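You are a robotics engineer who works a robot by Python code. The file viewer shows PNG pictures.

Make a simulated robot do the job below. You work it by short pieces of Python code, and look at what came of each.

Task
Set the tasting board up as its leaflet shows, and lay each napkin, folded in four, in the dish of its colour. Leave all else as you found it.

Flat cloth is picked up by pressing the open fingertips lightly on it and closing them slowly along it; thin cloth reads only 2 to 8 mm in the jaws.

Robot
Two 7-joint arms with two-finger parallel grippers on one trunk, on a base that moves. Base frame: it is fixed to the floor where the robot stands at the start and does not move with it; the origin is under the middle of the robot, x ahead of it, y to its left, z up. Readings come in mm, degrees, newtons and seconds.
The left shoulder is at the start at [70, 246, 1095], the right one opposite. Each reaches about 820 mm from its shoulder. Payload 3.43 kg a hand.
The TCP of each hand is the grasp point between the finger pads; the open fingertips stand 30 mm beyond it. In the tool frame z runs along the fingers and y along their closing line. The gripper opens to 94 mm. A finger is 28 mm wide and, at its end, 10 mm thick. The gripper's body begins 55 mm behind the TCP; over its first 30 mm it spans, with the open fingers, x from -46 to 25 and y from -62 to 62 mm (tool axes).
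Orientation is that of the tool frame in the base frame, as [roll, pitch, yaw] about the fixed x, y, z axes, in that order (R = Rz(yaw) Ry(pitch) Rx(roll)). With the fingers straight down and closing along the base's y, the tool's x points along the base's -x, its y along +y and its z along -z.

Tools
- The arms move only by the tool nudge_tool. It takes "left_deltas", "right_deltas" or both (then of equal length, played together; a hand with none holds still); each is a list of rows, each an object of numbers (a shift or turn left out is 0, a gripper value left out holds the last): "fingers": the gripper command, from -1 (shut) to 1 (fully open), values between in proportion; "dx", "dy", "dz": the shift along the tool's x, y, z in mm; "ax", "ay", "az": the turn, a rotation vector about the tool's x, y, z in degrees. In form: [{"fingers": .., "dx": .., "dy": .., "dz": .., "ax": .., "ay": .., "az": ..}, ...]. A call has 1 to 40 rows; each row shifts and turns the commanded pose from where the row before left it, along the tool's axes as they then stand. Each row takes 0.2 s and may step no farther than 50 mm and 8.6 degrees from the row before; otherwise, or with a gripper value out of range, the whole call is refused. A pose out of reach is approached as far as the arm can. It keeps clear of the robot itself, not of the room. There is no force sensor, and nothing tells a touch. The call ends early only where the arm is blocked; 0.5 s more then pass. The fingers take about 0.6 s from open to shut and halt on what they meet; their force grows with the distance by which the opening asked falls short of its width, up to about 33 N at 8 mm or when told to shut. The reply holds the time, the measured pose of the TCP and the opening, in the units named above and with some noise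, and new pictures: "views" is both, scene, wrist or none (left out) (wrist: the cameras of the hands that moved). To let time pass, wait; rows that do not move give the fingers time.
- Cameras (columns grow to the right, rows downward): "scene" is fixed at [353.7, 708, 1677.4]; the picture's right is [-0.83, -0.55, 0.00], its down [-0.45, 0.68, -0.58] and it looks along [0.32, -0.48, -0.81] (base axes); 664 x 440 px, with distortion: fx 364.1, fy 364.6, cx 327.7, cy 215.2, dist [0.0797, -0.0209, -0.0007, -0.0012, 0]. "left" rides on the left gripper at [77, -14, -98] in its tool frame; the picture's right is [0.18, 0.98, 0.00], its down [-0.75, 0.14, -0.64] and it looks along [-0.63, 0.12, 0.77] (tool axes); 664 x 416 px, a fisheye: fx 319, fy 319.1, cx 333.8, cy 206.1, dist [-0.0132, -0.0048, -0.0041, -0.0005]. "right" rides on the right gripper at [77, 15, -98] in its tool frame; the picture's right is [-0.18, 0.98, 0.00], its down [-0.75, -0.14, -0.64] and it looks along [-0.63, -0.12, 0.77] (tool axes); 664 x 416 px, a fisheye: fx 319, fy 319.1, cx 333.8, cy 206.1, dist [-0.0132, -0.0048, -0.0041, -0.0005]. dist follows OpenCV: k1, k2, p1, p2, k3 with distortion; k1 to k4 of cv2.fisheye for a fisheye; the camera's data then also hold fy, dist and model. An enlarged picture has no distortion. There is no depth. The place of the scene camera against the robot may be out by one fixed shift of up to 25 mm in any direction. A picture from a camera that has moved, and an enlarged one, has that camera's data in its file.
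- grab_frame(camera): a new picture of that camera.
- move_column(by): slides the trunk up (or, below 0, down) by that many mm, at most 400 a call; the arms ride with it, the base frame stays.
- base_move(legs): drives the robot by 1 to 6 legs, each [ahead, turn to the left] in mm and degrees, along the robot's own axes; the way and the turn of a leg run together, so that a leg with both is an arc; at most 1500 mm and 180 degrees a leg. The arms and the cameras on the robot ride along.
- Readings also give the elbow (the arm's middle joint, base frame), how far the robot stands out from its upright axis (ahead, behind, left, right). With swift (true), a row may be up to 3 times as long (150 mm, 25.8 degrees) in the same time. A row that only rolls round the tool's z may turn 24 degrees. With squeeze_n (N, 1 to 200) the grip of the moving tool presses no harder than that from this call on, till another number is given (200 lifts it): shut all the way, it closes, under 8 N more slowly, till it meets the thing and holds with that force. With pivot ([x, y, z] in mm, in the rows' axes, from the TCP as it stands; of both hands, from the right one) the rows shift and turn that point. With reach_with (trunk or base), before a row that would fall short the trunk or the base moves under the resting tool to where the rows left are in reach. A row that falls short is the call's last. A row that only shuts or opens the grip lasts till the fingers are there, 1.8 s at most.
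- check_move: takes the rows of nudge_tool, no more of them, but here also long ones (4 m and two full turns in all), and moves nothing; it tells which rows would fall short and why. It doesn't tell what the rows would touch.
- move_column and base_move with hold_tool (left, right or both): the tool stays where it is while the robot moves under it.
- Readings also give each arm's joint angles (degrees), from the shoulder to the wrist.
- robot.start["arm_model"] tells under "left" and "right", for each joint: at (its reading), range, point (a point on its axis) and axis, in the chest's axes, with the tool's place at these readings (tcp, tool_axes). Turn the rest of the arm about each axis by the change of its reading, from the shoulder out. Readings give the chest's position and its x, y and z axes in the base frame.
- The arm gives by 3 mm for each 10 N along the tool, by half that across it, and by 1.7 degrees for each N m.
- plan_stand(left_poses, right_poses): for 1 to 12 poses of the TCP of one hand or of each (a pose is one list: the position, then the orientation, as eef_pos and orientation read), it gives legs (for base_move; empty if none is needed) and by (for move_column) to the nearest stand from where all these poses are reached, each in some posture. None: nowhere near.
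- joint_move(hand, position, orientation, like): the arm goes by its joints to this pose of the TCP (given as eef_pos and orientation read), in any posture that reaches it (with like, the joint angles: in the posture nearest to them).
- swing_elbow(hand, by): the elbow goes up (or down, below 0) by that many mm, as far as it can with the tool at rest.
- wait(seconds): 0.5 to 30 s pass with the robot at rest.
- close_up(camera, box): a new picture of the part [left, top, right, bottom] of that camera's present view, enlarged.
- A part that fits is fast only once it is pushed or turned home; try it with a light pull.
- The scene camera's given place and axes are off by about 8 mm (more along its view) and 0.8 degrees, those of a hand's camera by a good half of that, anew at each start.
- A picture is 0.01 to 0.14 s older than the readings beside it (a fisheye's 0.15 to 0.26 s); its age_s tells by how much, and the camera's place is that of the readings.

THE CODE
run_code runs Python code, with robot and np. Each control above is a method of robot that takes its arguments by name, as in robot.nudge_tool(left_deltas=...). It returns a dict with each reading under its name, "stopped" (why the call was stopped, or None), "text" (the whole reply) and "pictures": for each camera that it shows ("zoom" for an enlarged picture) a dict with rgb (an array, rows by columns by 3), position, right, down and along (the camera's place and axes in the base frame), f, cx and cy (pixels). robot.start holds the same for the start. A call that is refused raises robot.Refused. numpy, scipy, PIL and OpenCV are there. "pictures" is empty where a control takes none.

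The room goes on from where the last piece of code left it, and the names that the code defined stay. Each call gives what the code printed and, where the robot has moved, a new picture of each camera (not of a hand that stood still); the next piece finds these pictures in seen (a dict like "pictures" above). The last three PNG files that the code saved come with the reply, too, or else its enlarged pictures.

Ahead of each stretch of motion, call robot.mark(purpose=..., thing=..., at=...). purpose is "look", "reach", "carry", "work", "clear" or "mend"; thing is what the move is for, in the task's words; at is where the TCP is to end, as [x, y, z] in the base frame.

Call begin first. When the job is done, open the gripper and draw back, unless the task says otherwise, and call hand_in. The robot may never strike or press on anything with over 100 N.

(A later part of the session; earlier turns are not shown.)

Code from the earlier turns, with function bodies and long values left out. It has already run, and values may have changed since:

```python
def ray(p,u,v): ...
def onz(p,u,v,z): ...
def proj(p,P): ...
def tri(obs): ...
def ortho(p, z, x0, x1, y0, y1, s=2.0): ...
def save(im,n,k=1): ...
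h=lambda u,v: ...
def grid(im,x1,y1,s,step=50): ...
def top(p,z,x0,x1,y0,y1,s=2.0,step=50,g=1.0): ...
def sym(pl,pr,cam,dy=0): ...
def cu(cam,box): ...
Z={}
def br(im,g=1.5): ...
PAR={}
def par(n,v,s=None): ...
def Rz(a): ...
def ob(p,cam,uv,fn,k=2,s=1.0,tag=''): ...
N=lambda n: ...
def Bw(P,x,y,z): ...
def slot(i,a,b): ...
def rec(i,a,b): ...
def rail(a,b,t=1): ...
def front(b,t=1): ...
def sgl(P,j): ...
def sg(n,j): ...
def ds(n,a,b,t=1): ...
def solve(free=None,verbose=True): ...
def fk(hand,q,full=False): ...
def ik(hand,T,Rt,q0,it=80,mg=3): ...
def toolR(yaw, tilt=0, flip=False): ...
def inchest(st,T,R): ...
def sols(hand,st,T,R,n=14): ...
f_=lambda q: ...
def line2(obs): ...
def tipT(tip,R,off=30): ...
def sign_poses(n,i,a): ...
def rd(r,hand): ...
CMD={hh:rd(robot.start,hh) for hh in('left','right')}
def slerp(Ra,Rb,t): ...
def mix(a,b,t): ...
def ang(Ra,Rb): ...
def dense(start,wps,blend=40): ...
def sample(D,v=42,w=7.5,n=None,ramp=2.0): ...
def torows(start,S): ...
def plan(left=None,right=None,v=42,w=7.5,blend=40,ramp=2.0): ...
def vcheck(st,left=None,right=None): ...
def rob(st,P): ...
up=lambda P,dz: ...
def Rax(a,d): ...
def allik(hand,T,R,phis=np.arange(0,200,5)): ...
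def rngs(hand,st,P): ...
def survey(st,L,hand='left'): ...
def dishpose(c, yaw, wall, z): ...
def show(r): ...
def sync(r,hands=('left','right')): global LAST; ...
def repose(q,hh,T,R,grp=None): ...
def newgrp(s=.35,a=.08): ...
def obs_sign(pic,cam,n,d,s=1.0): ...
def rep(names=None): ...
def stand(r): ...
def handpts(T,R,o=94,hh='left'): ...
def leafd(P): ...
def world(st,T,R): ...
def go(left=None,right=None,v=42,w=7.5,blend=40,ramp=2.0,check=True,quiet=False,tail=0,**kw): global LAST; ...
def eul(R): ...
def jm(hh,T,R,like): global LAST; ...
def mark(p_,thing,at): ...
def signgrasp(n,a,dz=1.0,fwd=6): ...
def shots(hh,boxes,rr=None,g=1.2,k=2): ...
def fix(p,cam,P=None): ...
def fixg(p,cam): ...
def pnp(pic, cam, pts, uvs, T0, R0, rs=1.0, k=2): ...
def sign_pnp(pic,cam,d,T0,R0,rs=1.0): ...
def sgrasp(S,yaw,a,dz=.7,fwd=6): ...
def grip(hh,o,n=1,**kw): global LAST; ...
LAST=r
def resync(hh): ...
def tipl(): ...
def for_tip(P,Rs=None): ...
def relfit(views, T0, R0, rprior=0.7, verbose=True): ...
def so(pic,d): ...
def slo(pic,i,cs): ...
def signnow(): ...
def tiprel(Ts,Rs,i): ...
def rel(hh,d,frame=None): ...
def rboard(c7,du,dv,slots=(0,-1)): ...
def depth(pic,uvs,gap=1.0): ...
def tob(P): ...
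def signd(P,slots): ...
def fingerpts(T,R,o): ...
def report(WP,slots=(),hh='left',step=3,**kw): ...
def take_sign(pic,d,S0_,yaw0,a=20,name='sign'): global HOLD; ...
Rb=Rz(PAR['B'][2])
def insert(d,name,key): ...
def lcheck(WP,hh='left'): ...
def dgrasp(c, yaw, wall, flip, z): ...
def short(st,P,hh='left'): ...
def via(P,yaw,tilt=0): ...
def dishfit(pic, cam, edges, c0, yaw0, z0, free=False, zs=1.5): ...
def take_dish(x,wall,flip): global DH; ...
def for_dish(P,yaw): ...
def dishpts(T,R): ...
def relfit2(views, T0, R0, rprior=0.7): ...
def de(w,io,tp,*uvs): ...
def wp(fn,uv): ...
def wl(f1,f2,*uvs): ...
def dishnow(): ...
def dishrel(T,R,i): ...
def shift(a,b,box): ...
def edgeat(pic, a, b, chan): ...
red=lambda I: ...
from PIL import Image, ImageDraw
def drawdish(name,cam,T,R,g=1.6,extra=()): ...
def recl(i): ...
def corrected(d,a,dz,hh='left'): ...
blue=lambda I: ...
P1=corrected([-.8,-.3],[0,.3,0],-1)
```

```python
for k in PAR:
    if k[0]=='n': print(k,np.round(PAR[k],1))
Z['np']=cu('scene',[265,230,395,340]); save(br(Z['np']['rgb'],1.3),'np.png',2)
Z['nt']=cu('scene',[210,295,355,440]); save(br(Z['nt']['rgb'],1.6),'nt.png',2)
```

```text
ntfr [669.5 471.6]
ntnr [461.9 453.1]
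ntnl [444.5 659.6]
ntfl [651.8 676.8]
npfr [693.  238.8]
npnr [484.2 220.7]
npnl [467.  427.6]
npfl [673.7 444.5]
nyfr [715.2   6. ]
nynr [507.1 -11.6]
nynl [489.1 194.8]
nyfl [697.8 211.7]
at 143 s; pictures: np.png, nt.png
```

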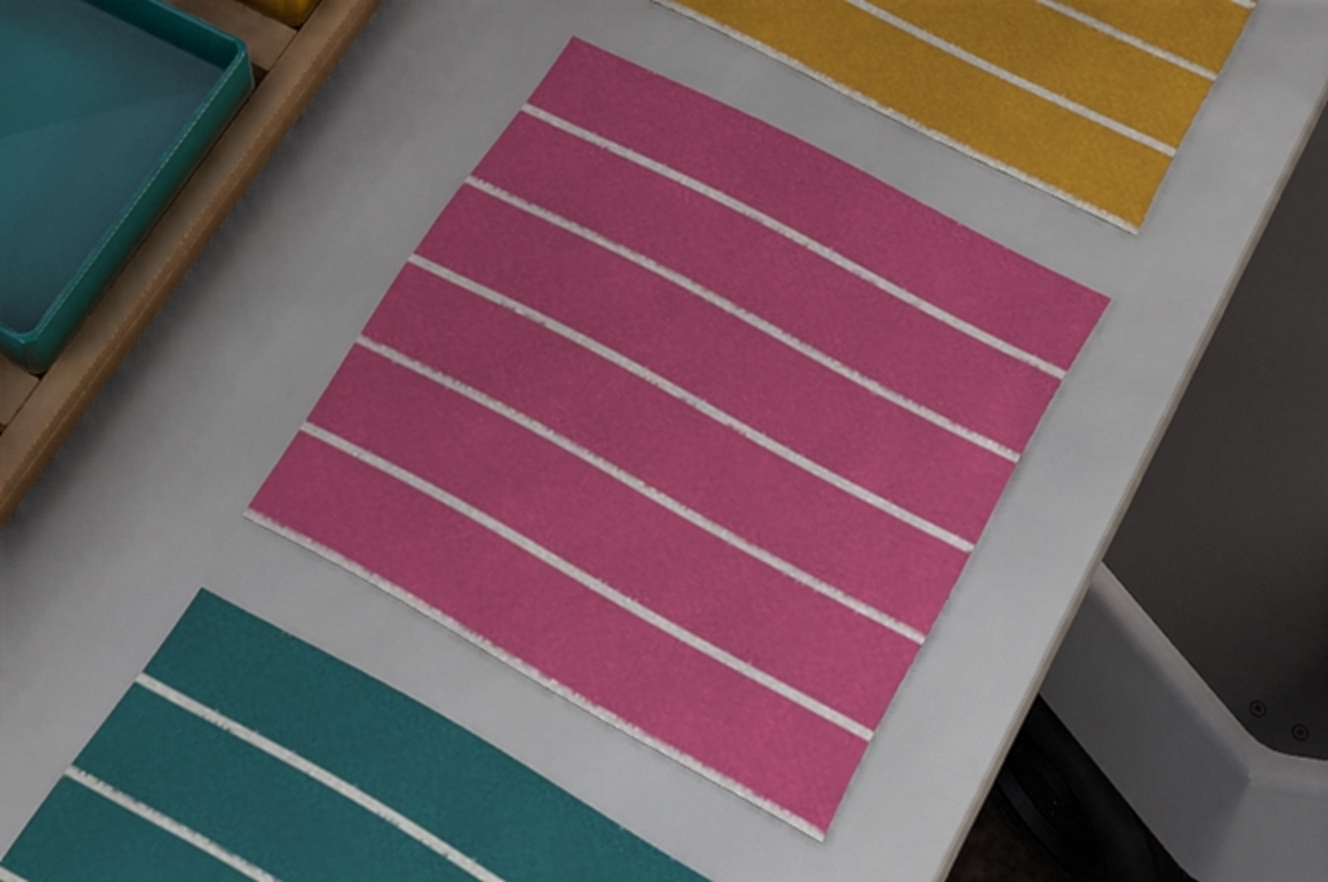

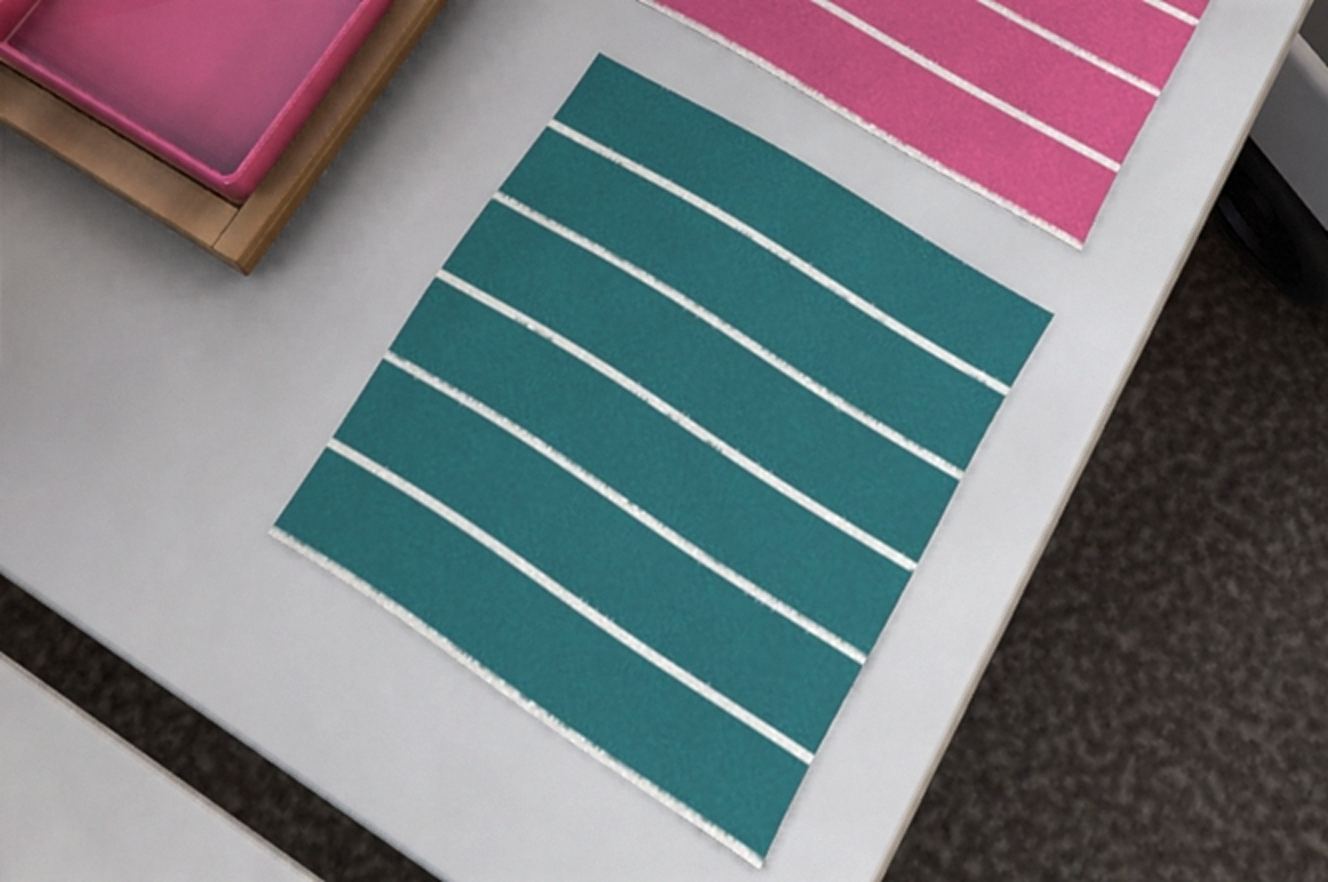

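```python
AM=robot.start['arm_model']
NAP={}
for c in 'ypt':
    K={k:np.array(PAR['n'+c+k][:2]) for k in('fr','nr','nl','fl')}; C=np.mean(list(K.values()),0)
    u=(K['fr']-K['nr'])+(K['fl']-K['nl']); v=(K['nl']-K['nr'])+(K['fl']-K['fr']); yaw=(np.degrees(np.arctan2(u[1],u[0]))+np.degrees(np.arctan2(-v[0],v[1])))/2
    NAP[c]=(C,yaw); print(c,C,yaw,np.linalg.norm(u)/2,np.linalg.norm(v)/2)
def npt(c,u,v,z): C,yaw=NAP[c]; return np.r_[C,0]+Rz(yaw)@[u,v,z]
def foldposes(c):
    yw=NAP[c][1]
    L=[(npt(c,u,86,z),toolR(yw-90)) for u,z in[(-78,880),(-78,828),(0,915),(100,835),(100,900)]]
    R=[(npt(c,u,-86,z),toolR(yw+90)) for u,z in[(-78,880),(-78,828),(0,915),(100,835),(100,900)]]
    return L,R
for st in [(200,330,5,1200),(160,330,5,1200),(200,300,0,1200),(240,320,5,1240),(200,280,-10,1200)]:
    print(st)
    for c in 'ypt':
        L,R=foldposes(c)
        for i in(1,2,3): print(' ',c,i,'L',short(st,L[i],'left'),'   R',short(st,R[i],'right'))
```

```text
y [602.3  100.24] 4.8217092025040795 209.10008090235746 206.8036983045238
p [579.45 332.9 ] 4.93216651056517 208.48115611482856 207.10383776197213
t [556.93 565.26] 4.899420000879527 208.28346598952896 206.5981061089308
(200, 330, 5, 1200)
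  y 1 L + 50-110 j7  139.. 170|- 50-110 j7   37..  30| j4 79    R +110-160 j7  119.. 158|-110-160 j7  -23.. -11| j4 131
  y 2 L + 50-130 j7  124.. 153|- 50-130 j7   35..  12| j4 74    R +100-160 j7  105.. 105|-100-160 j7  -24.. -59| j4 125
  y 3 L                       |                      |    R + 70-160 j7   83..  97|- 70-160 j7  -29.. -65| j4 97
  p 1 L + 50-160 j7  126..-162|- 50-160 j7   31..  27| j4 123    R + 50-160 j7  118..-153|- 50-160 j7   22..  36| j4 129
  p 2 L + 50-160 j7  106.. 148|- 50-160 j7   38.. -14| j4 117    R + 50-160 j7   98.. 145|- 50-160 j7   32.. -19| j4 123
  p 3 L + 50-160 j7  104.. 130|- 50-160 j7    6.. -30| j4 90    R + 50-160 j7   98.. 128|- 50-160 j7    1.. -34| j4 95
  t 1 L + 90-150 j7  119.. 169|- 90-160 j7  -10..  13| j4 135    R + 50- 90 j7  139.. 168|- 50-130 j7   40..  29| j4 95
  t 2 L + 80-160 j7  103.. 120|- 80-160 j7   -7.. -45| j4 129    R + 50-150 j7  122.. 153|- 50-150 j7   41..   1| j4 89
  t 3 L + 60-160 j7   84.. 109|- 60-160 j7  -19.. -54| j4 100    R + 50-140 j7  116.. 137|- 50-140 j7    8..  -9| j4 59
(160, 330, 5, 1200)
  y 1 L + 50-110 j7  134.. 162|- 50-110 j7   29..  23| j4 72    R +100-160 j7  110.. 140|-100-160 j7  -25.. -29| j4 124
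  y 2 L + 50-120 j7  119.. 145|- 50-120 j7   25..  10| j4 63    R + 90-160 j7   97..  98|- 90-160 j7  -23.. -63| j4 116
  y 3 L                       |                      |    R + 60-160 j7   74..  90|- 60-160 j7  -33.. -69| j4 86
  p 1 L + 50-110 j7  121.. 168|- 50-160 j7   26..   8| j4 116    R + 50-120 j7  112.. 168|- 50-160 j7   17..  13| j4 123
  p 2 L + 50-160 j7  103.. 138|- 50-160 j7   31.. -22| j4 109    R + 50-160 j7   94.. 135|- 50-160 j7   25.. -27| j4 116
  p 3 L + 50-160 j7  101.. 121|- 50-160 j7    0.. -35| j4 79    R + 50-160 j7   94.. 118|- 50-160 j7   -4.. -41| j4 86
  t 1 L + 80-160 j7  110.. 164|- 80-160 j7  -12..  -5| j4 128    R + 50-140 j7  133.. 170|- 50-140 j7   34..  15| j4 89
  t 2 L + 70-160 j7   93.. 112|- 70-160 j7   -6.. -51| j4 120    R + 50-150 j7  117.. 145|- 50-150 j7   33..  -4| j4 82
  t 3 L + 60-160 j7   83.. 101|- 60-160 j7  -23.. -59| j4 90    R + 50-130 j7  111.. 127|- 50-130 j7   -1.. -12| j4 45
(200, 300, 0, 1200)
  y 1 L + 50- 90 j7  141.. 169|- 50-130 j7   42..  29| j4 91    R + 90-160 j7  112.. 161|- 90-160 j7  -17..  -8| j4 129
  y 2 L + 50-150 j7  124.. 154|- 50-150 j7   42..   3| j4 86    R + 70-160 j7   88.. 109|- 70-160 j7  -10.. -54| j4 122
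  y 3 L + 50-140 j7  118.. 137|- 50-140 j7    9..  -8| j4 56    R + 60-160 j7   80..  99|- 60-160 j7  -25.. -62| j4 92
  p 1 L + 50-160 j7  124..-145|- 50-160 j7   28..  44| j4 130    R + 50-160 j7  119..-171|- 50-160 j7   24..  18| j4 122
  p 2 L + 50-160 j7  103.. 151|- 50-160 j7   37.. -13| j4 125    R + 50-160 j7  101.. 141|- 50-160 j7   32.. -21| j4 115
  p 3 L + 50-160 j7  102.. 134|- 50-160 j7    6.. -29| j4 98    R + 50-160 j7  100.. 124|- 50-160 j7    0.. -35| j4 86
  t 1 L +120-150 j7  134.. 162|-120-160 j7  -14..   7| j4 136    R + 50-110 j7  137.. 169|- 50-110 j7   35..  29| j4 83
  t 2 L +120-160 j7  119.. 115|-120-160 j7  -24.. -50| j4 131    R + 50-130 j7  121.. 152|- 50-130 j7   33..  10| j4 76
  t 3 L + 80-160 j7   95.. 107|- 80-160 j7  -25.. -58| j4 103    R                       |                      |
(240, 320, 5, 1240)
  y 1 L + 50- 80 j7  147.. 167|- 50-110 j7   38..  36| j4 83    R +110-150 j7  127.. 169|-110-160 j7  -17..  18| j4 132
  y 2 L + 50-130 j7  131.. 164|- 50-130 j7   37..  18| j4 81    R +100-160 j7  111.. 130|-100-160 j7  -21.. -38| j4 130
  y 3 L + 50-110 j7  123.. 140|- 50-110 j7    5..   1| j4 47    R + 70-160 j7   89.. 113|- 70-160 j7  -29.. -54| j4 102
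  p 1 L + 50-160 j7  135..-127|- 50-160 j7   29..  62| j4 125    R + 50-160 j7  130..-122|- 50-160 j7   23..  68| j4 128
  p 2 L + 50-160 j7  114.. 168|- 50-160 j7   33..   0| j4 123    R + 50-160 j7  110.. 169|- 50-160 j7   29..   0| j4 127
  p 3 L + 50-160 j7  109.. 143|- 50-160 j7    5.. -22| j4 96    R + 50-160 j7  106.. 143|- 50-160 j7    2.. -23| j4 99
  t 1 L +100-160 j7  128..-161|-100-160 j7  -11..  32| j4 134    R + 50- 80 j7  147.. 169|- 50-120 j7   41..  38| j4 92
  t 2 L + 90-160 j7  112.. 142|- 90-160 j7  -13.. -26| j4 133    R + 50-140 j7  131.. 167|- 50-140 j7   41..  15| j4 90
  t 3 L + 70-160 j7   94.. 122|- 70-160 j7  -23.. -45| j4 104    R + 50-130 j7  123.. 146|- 50-130 j7   10..   0| j4 60
(200, 280, -10, 1200)
  y 1 L + 50-150 j7  145..-168|- 50-150 j7   49..  29| j4 104    R + 50-160 j7   78.. 146|- 50-160 j7  -16.. -23| j4 122
  y 2 L + 50-160 j7  126.. 158|- 50-160 j7   51..   0| j4 101    R + 50-160 j7   67.. 106|- 50-160 j7   -2.. -55| j4 113
  y 3 L + 50-160 j7  122.. 141|- 50-160 j7   19.. -15| j4 76    R + 50-160 j7   73..  94|- 50-160 j7  -27.. -63| j4 80
  p 1 L + 50-160 j7  125..-122|- 50-160 j7   25..  69| j4 139    R + 50-160 j7  116.. 164|- 50-160 j7   21..  -2| j4 112
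  p 2 L + 60-160 j7  116.. 162|- 60-160 j7   32..  -5| j4 135    R + 50-160 j7  100.. 132|- 50-160 j7   25.. -26| j4 103
  p 3 L + 50-160 j7  101.. 144|- 50-160 j7    7.. -22| j4 109    R + 50-160 j7   98.. 115|- 50-160 j7   -6.. -39| j4 70
  t 1 L + 50-160 j7   57.. 168|- 50-160 j7  -42..   0| j4 139    R                       |                      |
  t 2 L + 50-160 j7   52.. 112|- 50-160 j7  -12.. -55| j4 135    R                       |                      |
  t 3 L +110-160 j7  108.. 108|-110-160 j7  -33.. -58| j4 109    R                       |                      |
at 143 s; pictures: none, as the robot has not moved
```

```python
def dpt(i,u,v,z): return np.r_[rec(i,0,0)(PAR)[:2],0]+Rb@[u,v,z]
DI=dict(y=-1,t=0,p=1)
for xy,z in [((215,320),1230),((190,320),1200),((240,320),1255)]:
  for c,hd in(('y',-15),('p',4),('t',22)):
    st=(*xy,hd,z); print(st,c)
    L,R=foldposes(c); yw=NAP[c][1]
    for i in(1,2,3): print('  ',i,'L',short(st,L[i],'left'),'   R',short(st,R[i],'right'))
    print('   dish L',short(st,(dpt(DI[c],0,0,845),toolR(-85)),'left'),'   R',short(st,(dpt(DI[c],0,0,845),toolR(95)),'right'))
```

```text
(215, 320, -15, 1230) y
   1 L + 50-150 j7  154..-162|- 50-150 j7   50..  34| j4 98    R + 50-160 j7   73.. 140|- 50-160 j7  -28.. -29| j4 116
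   2 L + 50-160 j7  136.. 166|- 50-160 j7   51..   5| j4 99    R + 50-160 j7   65.. 102|- 50-160 j7  -15.. -60| j4 108
   3 L + 50-160 j7  129.. 148|- 50-160 j7   21.. -10| j4 74    R + 50-160 j7   70..  88|- 50-160 j7  -37.. -69| j4 74
   dish L + 50-160 j7  109.. 116|- 50-160 j7   -8.. -28| j4 39    R                       |                      |
(215, 320, 4, 1230) p
   1 L + 50-160 j7  130..-141|- 50-160 j7   27..  48| j4 123    R + 50-160 j7  124..-140|- 50-160 j7   20..  49| j4 126
   2 L + 50-160 j7  110.. 158|- 50-160 j7   32..  -7| j4 120    R + 50-160 j7  105.. 155|- 50-160 j7   27.. -11| j4 122
   3 L + 50-160 j7  107.. 136|- 50-160 j7    3.. -27| j4 92    R + 50-160 j7  102.. 133|- 50-160 j7    0.. -30| j4 93
   dish L + 50-160 j7   84..  96|- 50-160 j7  -27.. -55| j4 57    R                       |                      |
(215, 320, 22, 1230) t
   1 L + 50-160 j7   80.. 161|- 50-160 j7  -21..  -9| j4 120    R + 50-150 j7  153..-156|- 50-150 j7   50..  39| j4 104
   2 L + 50-160 j7   71.. 112|- 50-160 j7   -8.. -52| j4 114    R + 50-160 j7  134.. 167|- 50-160 j7   51..   6| j4 105
   3 L + 50-160 j7   75..  97|- 50-160 j7  -30.. -63| j4 81    R + 50-160 j7  127.. 149|- 50-160 j7   21.. -10| j4 80
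   dish L                       |                      |    R + 50-160 j7  103.. 117|- 50-160 j7   -6.. -36| j4 63
(190, 320, -15, 1200) y
   1 L + 50-150 j7  148..-170|- 50-150 j7   51..  28| j4 99    R + 50-160 j7   70.. 123|- 50-160 j7  -24.. -45| j4 114
   2 L + 50-160 j7  129.. 158|- 50-160 j7   52..   1| j4 97    R + 50-160 j7   61..  94|- 50-160 j7  -11.. -64| j4 104
   3 L + 50-160 j7  124.. 142|- 50-160 j7   20.. -13| j4 72    R + 50-160 j7   67..  83|- 50-160 j7  -37.. -70| j4 69
   dish L + 50-160 j7  104.. 109|- 50-160 j7  -13.. -29| j4 28    R                       |                      |
(190, 320, 4, 1200) p
   1 L + 50-160 j7  124..-164|- 50-160 j7   29..  25| j4 123    R + 50-160 j7  117..-163|- 50-160 j7   22..  26| j4 126
   2 L + 50-160 j7  104.. 146|- 50-160 j7   36.. -16| j4 117    R + 50-160 j7   98.. 142|- 50-160 j7   31.. -21| j4 120
   3 L + 50-160 j7  103.. 128|- 50-160 j7    4.. -31| j4 89    R + 50-160 j7   98.. 125|- 50-160 j7    0.. -36| j4 91
   dish L + 50-160 j7   80..  91|- 50-160 j7  -29.. -55| j4 50    R                       |                      |
(190, 320, 22, 1200) t
   1 L + 50-160 j7   78.. 141|- 50-160 j7  -16.. -28| j4 119    R + 50-150 j7  146..-165|- 50-150 j7   51..  31| j4 106
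   2 L + 50-160 j7   67.. 104|- 50-160 j7   -3.. -56| j4 110    R + 50-160 j7  127.. 159|- 50-160 j7   53..   0| j4 103
   3 L + 50-160 j7   72..  92|- 50-160 j7  -29.. -64| j4 77    R + 50-160 j7  122.. 143|- 50-160 j7   21.. -14| j4 79
   dish L                       |                      |    R + 50-160 j7   99.. 112|- 50-160 j7   -8.. -38| j4 58
(240, 320, -15, 1255) y
   1 L + 50-140 j7  159..-153|- 50-140 j7   51..  47| j4 97    R + 60-160 j7   85.. 159|- 60-160 j7  -29.. -11| j4 117
   2 L + 50- 80 j7  141.. 167|- 50-160 j7   51..  11| j4 100    R + 50-160 j7   68.. 110|- 50-160 j7  -18.. -55| j4 112
   3 L + 50-160 j7  133.. 153|- 50-160 j7   22..  -6| j4 76    R + 50-160 j7   72..  93|- 50-160 j7  -38.. -67| j4 78
   dish L + 50-160 j7  113.. 122|- 50-160 j7   -4.. -27| j4 46    R                       |                      |
(240, 320, 4, 1255) p
   1 L + 50-160 j7  136..-121|- 50-160 j7   27..  68| j4 123    R + 50-160 j7  131..-121|- 50-160 j7   21..  69| j4 125
   2 L + 50-120 j7  116.. 171|- 50-160 j7   30..   5| j4 123    R + 50-160 j7  111.. 171|- 50-160 j7   25..   2| j4 124
   3 L + 50-160 j7  111.. 145|- 50-160 j7    3.. -20| j4 95    R + 50-160 j7  106.. 143|- 50-160 j7    0.. -23| j4 96
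   dish L + 50-160 j7   86.. 101|- 50-160 j7  -26.. -54| j4 63    R                       |                      |
(240, 320, 22, 1255) t
   1 L + 50-150 j7   82.. 167|- 50-160 j7  -25..   9| j4 121    R + 50-140 j7  158..-148|- 50-140 j7   51..  50| j4 103
   2 L + 50-160 j7   74.. 122|- 50-160 j7  -12.. -44| j4 117    R + 50- 80 j7  140.. 166|- 50-160 j7   51..  12| j4 105
   3 L + 50-160 j7   77.. 102|- 50-160 j7  -31.. -60| j4 85    R + 50-160 j7  132.. 155|- 50-160 j7   22..  -6| j4 81
   dish L                       |                      |    R + 50-160 j7  107.. 122|- 50-160 j7   -5.. -34| j4 67
at 143 s; pictures: none, as the robot has not moved
```

```python
st0=stand(LAST)
def ride(st,P): # a pose carried along from the present stand to st
    Tc,Rc=inchest(st0,*P); return (rob(st,Tc)+[0,0,st[3]],Rz(st[2])@Rc)
for xy,z in [((200,320),1200),((180,300),1200)]:
  for c,hd in(('y',-15),('y',-5),('p',4),('t',22)):
    st=(*xy,hd,z); L,R=foldposes(c); yw=NAP[c][1]
    l0=ride(st,up(CMD['left'],100)); r0=ride(st,CMD['right'])
    lv=(rob(st,[420,260,960]),toolR(hd+250)); rv=(rob(st,[430,-200,980]),toolR(hd+100))
    print(st,c,np.round(l0[0]),np.round(r0[0]),vcheck(st,left=[l0,lv]+L,right=[r0,rv]+R))
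```

```text
(200, 320, -15, 1200) y [625. 643. 950.] [ 582.  -82. 1062.] every row is in reach
(200, 320, -5, 1200) y [563. 712. 950.] [ 646.  -10. 1062.] every row is in reach
(200, 320, 4, 1200) p [497. 764. 950.] [ 692.   64. 1062.] every row is in reach
(200, 320, 22, 1200) t [345. 834. 950.] [ 747.  229. 1062.] every row is in reach
(180, 300, -15, 1200) y [605. 623. 950.] [ 562. -102. 1062.] every row is in reach
(180, 300, -5, 1200) y [543. 692. 950.] [ 626.  -30. 1062.] every row is in reach
(180, 300, 4, 1200) p [477. 744. 950.] [ 672.   44. 1062.] every row is in reach
(180, 300, 22, 1200) t [325. 814. 950.] [ 727.  209. 1062.] every row is in reach
at 143 s; pictures: scene
```

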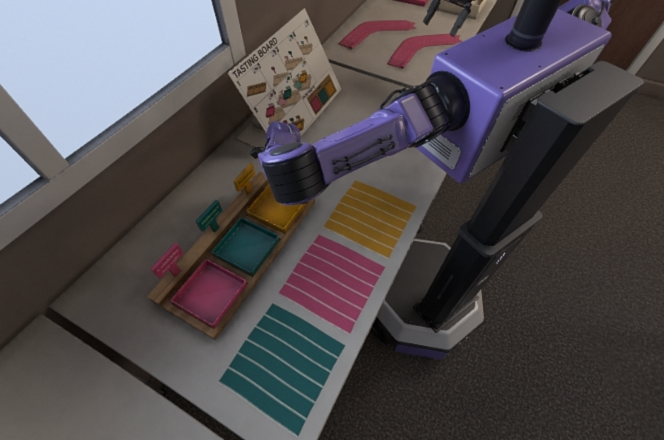

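```python
p=robot.grab_frame(camera='right')['pictures']['right']; save(br(p['rgb'],1.3),'rf.png',2)
def simlegs(st,legs,n=12):
    x,y,hd=st[:3]; out=[(x,y,hd)]
    for a,t in legs:
        for i in range(n):
            m=np.radians(hd+t/n/2); x+=a/n*np.cos(m); y+=a/n*np.sin(m); hd+=t/n; out.append((x,y,hd))
    return out
legs=[[-110,-55],[-360,0],[0,65]]
S=simlegs(LAST['robot x, y, heading'],legs,6)
for s in S[::1]:
    st=(*s,st0[3]); l=ride(st,up(CMD['left'],100)); r_=ride(st,CMD['right']); H=np.vstack([handpts(*l,22),handpts(*r_,94,'right')])
    col=np.array([rob(st,[a,b,0]) for a in(-64,-272) for b in(-105,105)])
    print(np.round(s),'L',np.round(l[0]),'R',np.round(r_[0]),'leaf',round(leafd(H)),'signs',round(signd(H,(1,0,-1))),'column-edge',round((475-.095*col[:,1]-col[:,0]).min()))
```

```text
[ 391. -108.  -20.] L [843. 177. 948.] R [ 736. -542. 1060.] leaf 180 signs 86 column-edge 107
[ 374. -100.  -29.] L [865. 109. 948.] R [ 646. -584. 1060.] leaf 139 signs 101 column-edge 104
[359. -90. -38.] L [877.  38. 948.] R [ 550. -611. 1060.] leaf 122 signs 148 column-edge 98
[345. -78. -47.] L [878. -34. 948.] R [ 451. -622. 1060.] leaf 126 signs 206 column-edge 92
[334. -63. -57.] L [ 866. -105.  948.] R [ 352. -618. 1060.] leaf 140 signs 266 column-edge 84
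[325. -47. -66.] L [ 844. -173.  948.] R [ 255. -598. 1060.] leaf 163 signs 331 column-edge 75
[319. -30. -75.] L [ 811. -237.  948.] R [ 162. -562. 1060.] leaf 196 signs 397 column-edge 65
[304.  28. -75.] L [ 796. -179.  948.] R [ 146. -504. 1060.] leaf 205 signs 349 column-edge 75
[288.  86. -75.] L [ 780. -121.  948.] R [ 131. -446. 1060.] leaf 214 signs 305 column-edge 85
[273. 144. -75.] L [765. -63. 948.] R [ 115. -388. 1060.] leaf 222 signs 267 column-edge 95
[257. 202. -75.] L [749.  -5. 948.] R [ 100. -330. 1060.] leaf 231 signs 238 column-edge 105
[241. 260. -75.] L [734.  53. 948.] R [  84. -272. 1060.] leaf 240 signs 215 column-edge 116
[226. 318. -75.] L [718. 111. 948.] R [  68. -214. 1060.] leaf 259 signs 196 column-edge 126
[226. 318. -64.] L [748. 207. 948.] R [ 171. -234. 1060.] leaf 260 signs 155 column-edge 142
[226. 318. -53.] L [760. 307. 948.] R [ 276. -235. 1060.] leaf 304 signs 143 column-edge 162
[226. 318. -42.] L [752. 408. 948.] R [ 379. -216. 1060.] leaf 387 signs 146 column-edge 184
[226. 318. -32.] L [726. 505. 948.] R [ 477. -177. 1060.] leaf 478 signs 158 column-edge 207
[226. 318. -21.] L [682. 596. 948.] R [ 565. -121. 1060.] leaf 427 signs 186 column-edge 230
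[226. 318. -10.] L [622. 677. 948.] R [ 642.  -50. 1060.] leaf 354 signs 257 column-edge 253
at 143 s; pictures: rf.png
```

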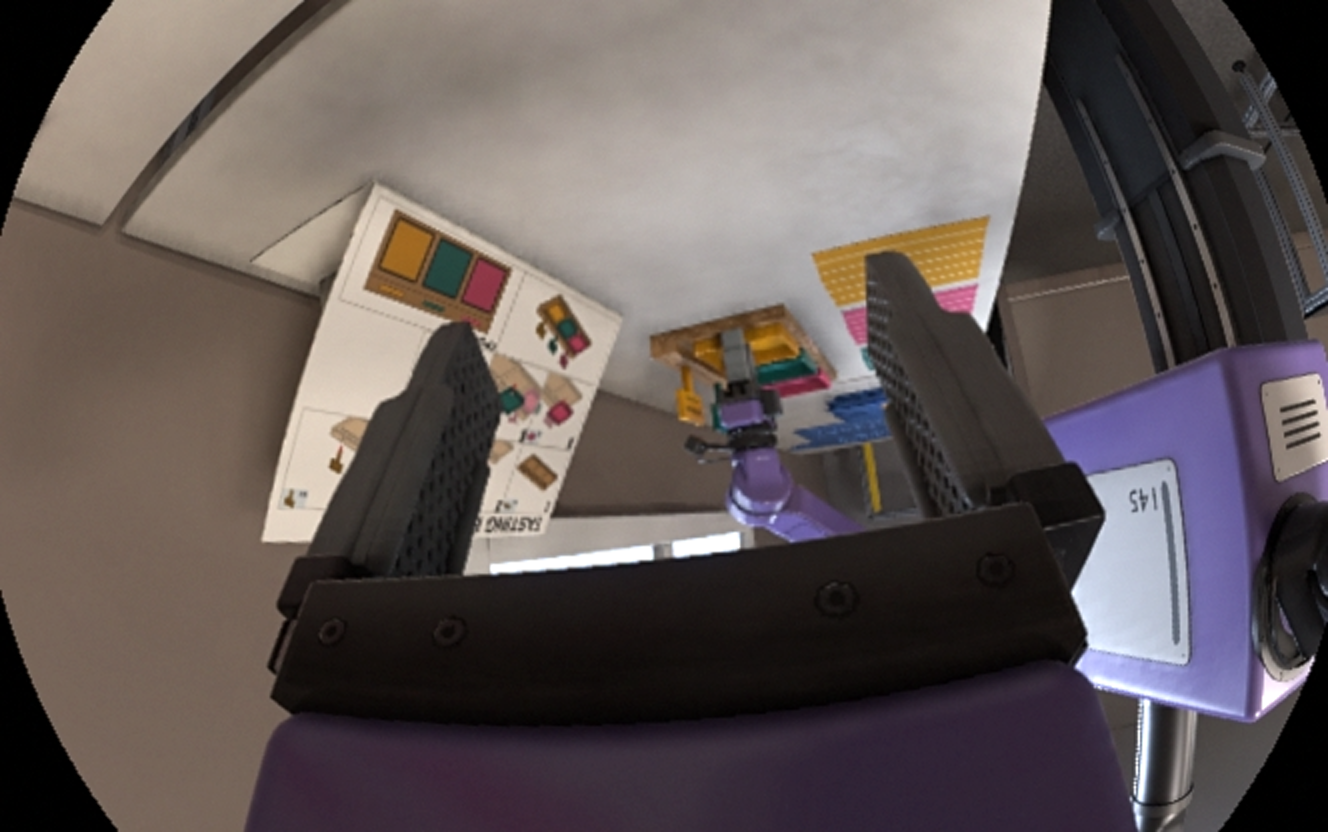

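```python
legs=[[-120,-52],[-365,0],[0,61]]; print(simlegs(LAST['robot x, y, heading'],legs,20)[-1])
r=go(left=[(*up(CMD['left'],105),40)],ramp=2)
mark('reach','yellow napkin',npt('y',-78,86,830))
r=robot.base_move(legs=legs); sync(r); show(r); print(r['text'][:300])
```

```text
(np.float64(197.374471014033), np.float64(322.53136436192426), -11.000000000000032)
5 rows
None t 144.7 base [390.7, -108.0, -20.0] chest [390.2, -106.6, 1202.0]
  left [845.1 176.1 953.3] [180.0, 0.0, 5.4] open 40.5 err [ 2.04 -3.14 -0.2 ] [-0.    0.05 -0.15] q [ 41. 109. 122. 130.  67.  82.  28.] elbow [ 604.  375. 1263.]
  right [ 739.  -538.  1060.5] [179.9, 39.9, -100.0] open 93.9 err [-1.   2.   0.5] [-0.09  0.09  0.06] q [128.  70.  45.  98. -12. -88. -61.] elbow [ 386. -646. 1259.]
None t 152.2 base [201.6, 325.6, -12.0] chest [198.1, 321.9, 1200.6]
  left [608.6 664.2 953.1] [-179.9, -0.1, 13.2] open 40.5 err [0. 0. 0.] [0. 0. 0.] q [ 41. 109. 122. 130.  67.  82.  28.] elbow [ 343.  832. 1261.]
  right [ 599.5  -60.1 1060.4] [-179.7, 40.3, -92.0] open 93.9 err [0. 0. 0.] [0. 0. 0.] q [128.  70.  45.  98. -12. -88. -61.] elbow [ 264. -215. 1258.]
time: 152.2
left_eef_pos: [608.6, 664.2, 953.1]
left_orientation: [-179.9, -0.1, 13.2]
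left_opening: 40.5
left_joint angles: [41.1, 108.6, 121.5, 130.3, 67.3, 81.7, 27.5]
left_elbow: [343.2, 832.1, 1261.2]
right_eef_pos: [599.5, -60.1, 1060.4]
right_orientation: [-179.7, 40.3, -92.0]
right_opening:
at 152 s; pictures: scene, right, left
```

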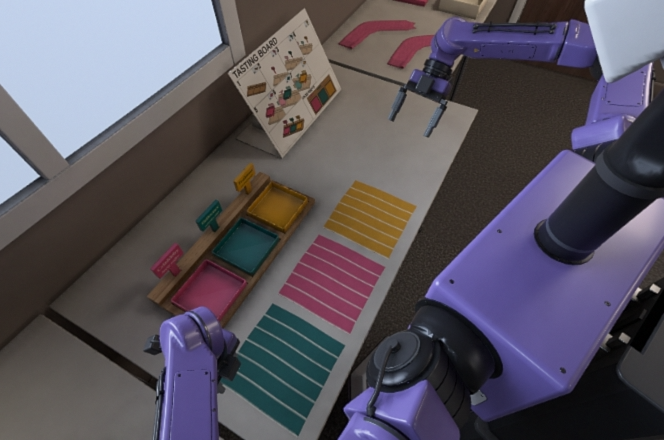

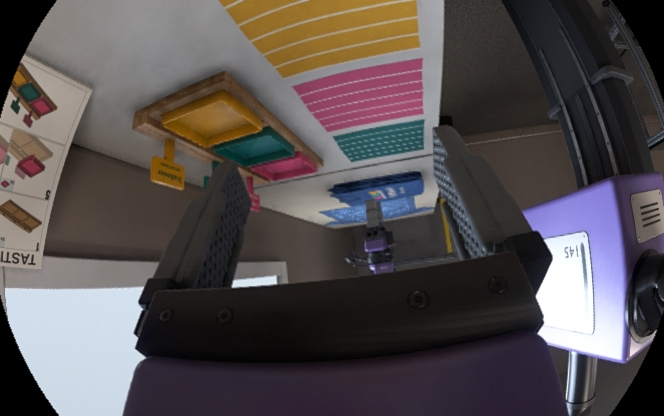

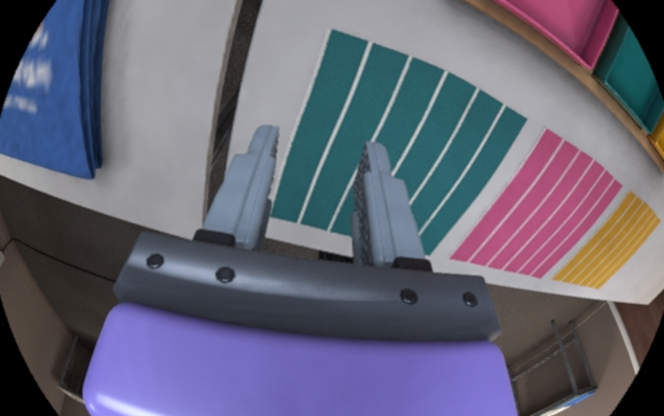

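```python
g=robot.grab_frame(camera='left'); print([k for k in g]); 
def draw(pic,cam,lines,name,g=1.2,k=2,col='lime',pts=()):
    q=fix(pic,cam); im=Image.fromarray(br(pic['rgb'],g).astype('uint8')); im=im.resize((im.width*k,im.height*k),Image.BICUBIC); d=ImageDraw.Draw(im)
    for P in lines:
        P=np.array(P); P=np.vstack([np.linspace(a,b,12) for a,b in zip(P,P[1:])]); U=proj(q,P)*k+(k-1)/2; d.line([tuple(u) for u in U],fill=col)
    for P in pts:
        u=proj(q,np.array([P]))[0]*k+(k-1)/2; d.ellipse([u[0]-3,u[1]-3,u[0]+3,u[1]+3],outline='red')
    im.save(name+'.png')
NL=[[np.r_[PAR['n'+c+k][:2],801] for k in('fr','nr','nl','fl','fr')] for c in 'ypt']
pl=g['pictures']['left']; pr=robot.grab_frame(camera='right')['pictures']['right']
for hh,p in(('left',pl),('right',pr)):
    T,R=CMD[hh]; print(hh,R.T@(p['position']-T)); draw(p,hh,NL,'chk'+hh)
```

```text
['stopped', 'text', 'taken', 'pictures']
left [ 76.25 -14.48 -98.34]
right [ 78.86  14.11 -97.24]
at 152 s; pictures: chkleft.png, chkright.png
```

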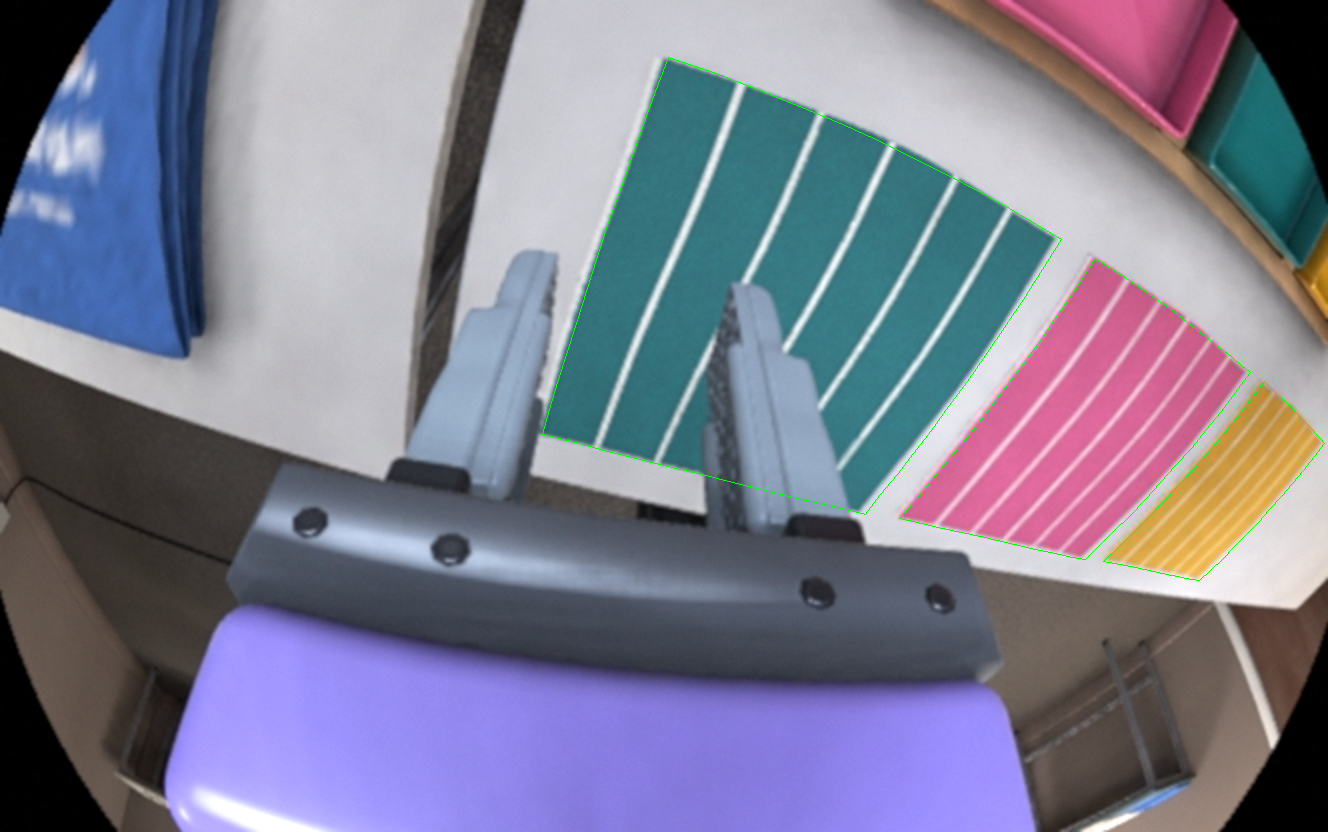

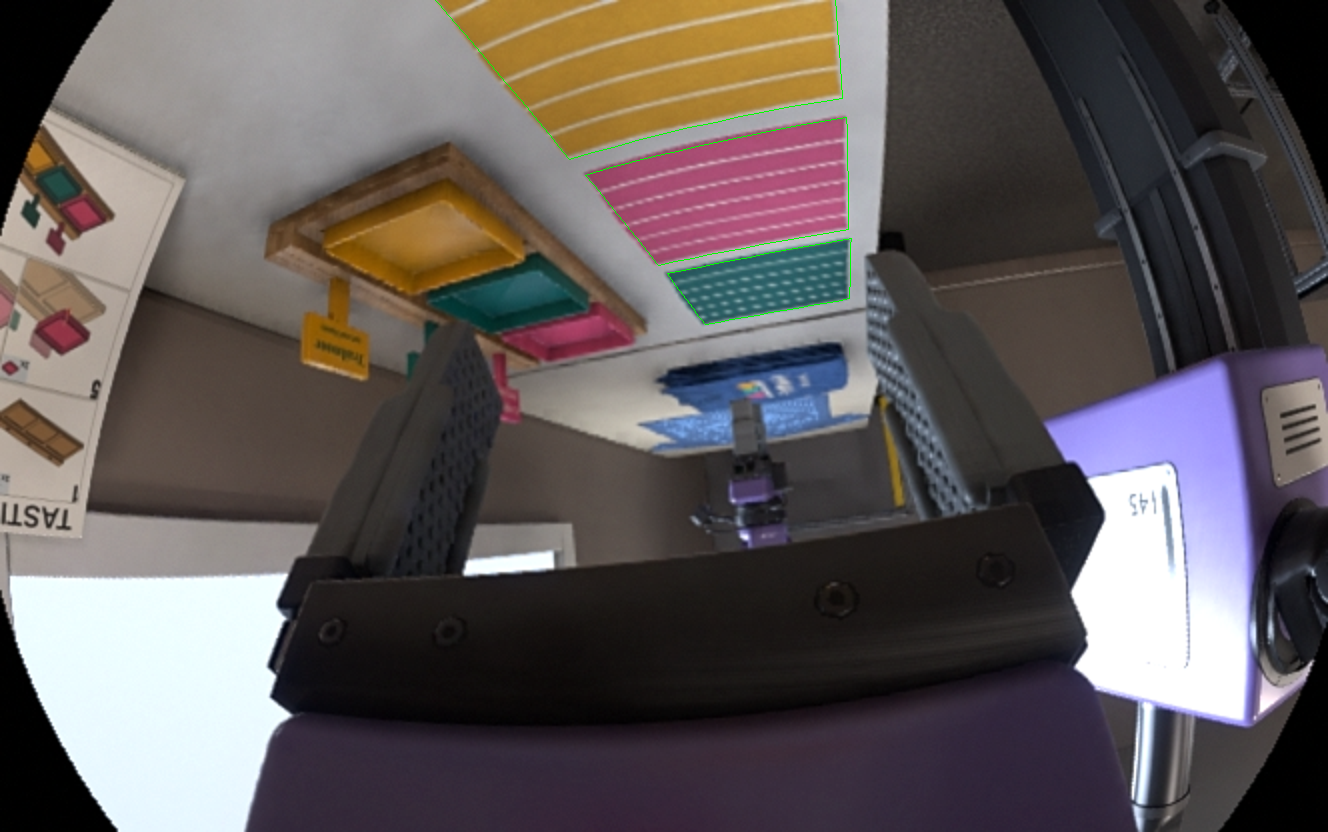

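```python
for c in 'ypt': NAP[c]=(NAP[c][0]+Rz(5)[:2,1]*1.0,NAP[c][1])
O1=44; U1=-104.5+7+O1/2; V1_=86
def pair(c,u,z,o=None,v=V1_):
    yw=NAP[c][1]; return (npt(c,u,v,z),toolR(yw-90),o),(npt(c,u,-v,z),toolR(yw+90),o)
H1=pair('y',U1,885,O1); H2=pair('y',U1,845,O1)
WL=[(np.array([600.,420,925]),toolR(235)),H1[0],H2[0]]; WR=[H1[1],H2[1]]
PL=plan(WL,WR,blend=60,ramp=3); print(len(PL['left']))
print(robot.check_move(**{hh+'_deltas':torows(CMD[hh],S) for hh,S in PL.items()})['text'])
for a,b in list(zip(PL['left'],PL['right']))[::2]:
    A_=handpts(*a,'left'); B_=handpts(*b,'right'); print(np.round(a[0]),np.round(b[0]),round(np.linalg.norm(A_[:,None]-B_[None],axis=2).min()),round(A_[:,2].min()),round(B_[:,2].min()))
```

```text
16
every row is in reach
[608. 655. 952.] [ 598.  -59. 1057.] 612 922 1025
[606. 597. 945.] [ 590.  -50. 1035.] 545 915 1002
[603. 519. 936.] [ 579.  -38. 1005.] 454 906 971
[599. 440. 927.] [568. -26. 975.] 367 897 942
[581. 364. 916.] [557. -15. 945.] 278 886 912
[556. 290. 903.] [545.  -3. 914.] 191 873 882
[531. 216. 890.] [536.   8. 878.] 111 860 848
[520. 181. 854.] [534.   9. 850.] 80 824 820
at 152 s; pictures: scene
```

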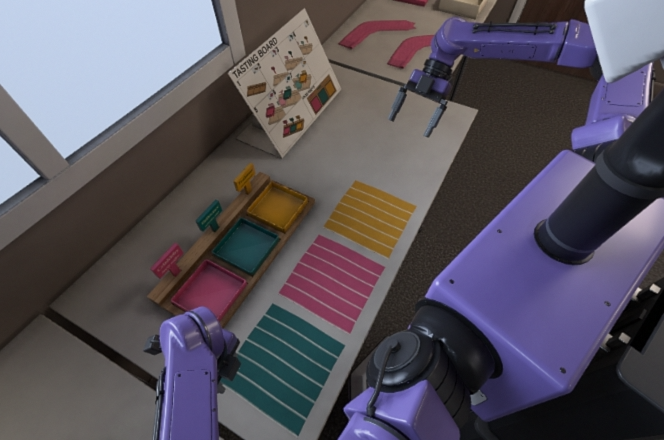

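```python
r=go(WL,WR,blend=60,ramp=3,tail=3)
shots('left',{'a':[200,40,440,280]},g=1.3); shots('right',{'b':[224,40,464,280]},g=1.3)
```

```text
19 rows
None t 156.2 base [201.6, 325.6, -12.0] chest [198.2, 322.1, 1200.9]
  left [519.6 182.4 847.4] [-180.0, -0.1, 94.8] open 43.5 err [-0.15  1.82  2.4 ] [ 0.1   0.01 -0.02] q [ 42.   7. 105. 100.  -2. 127. 142.] elbow [514. 517. 988.]
  right [533.4  10.  843.4] [180.0, 0.0, -85.3] open 44.9 err [-0.81  0.81 -1.6 ] [-0.    0.   -0.12] q [114.  47.  31. 120. -82. -55. -25.] elbow [ 370. -172. 1266.]
left given cam offset [ 75.77 -14.73 -97.27]
right given cam offset [ 77.6   14.21 -95.7 ]
at 156 s; pictures: scene, right, left, a.png, b.png
```

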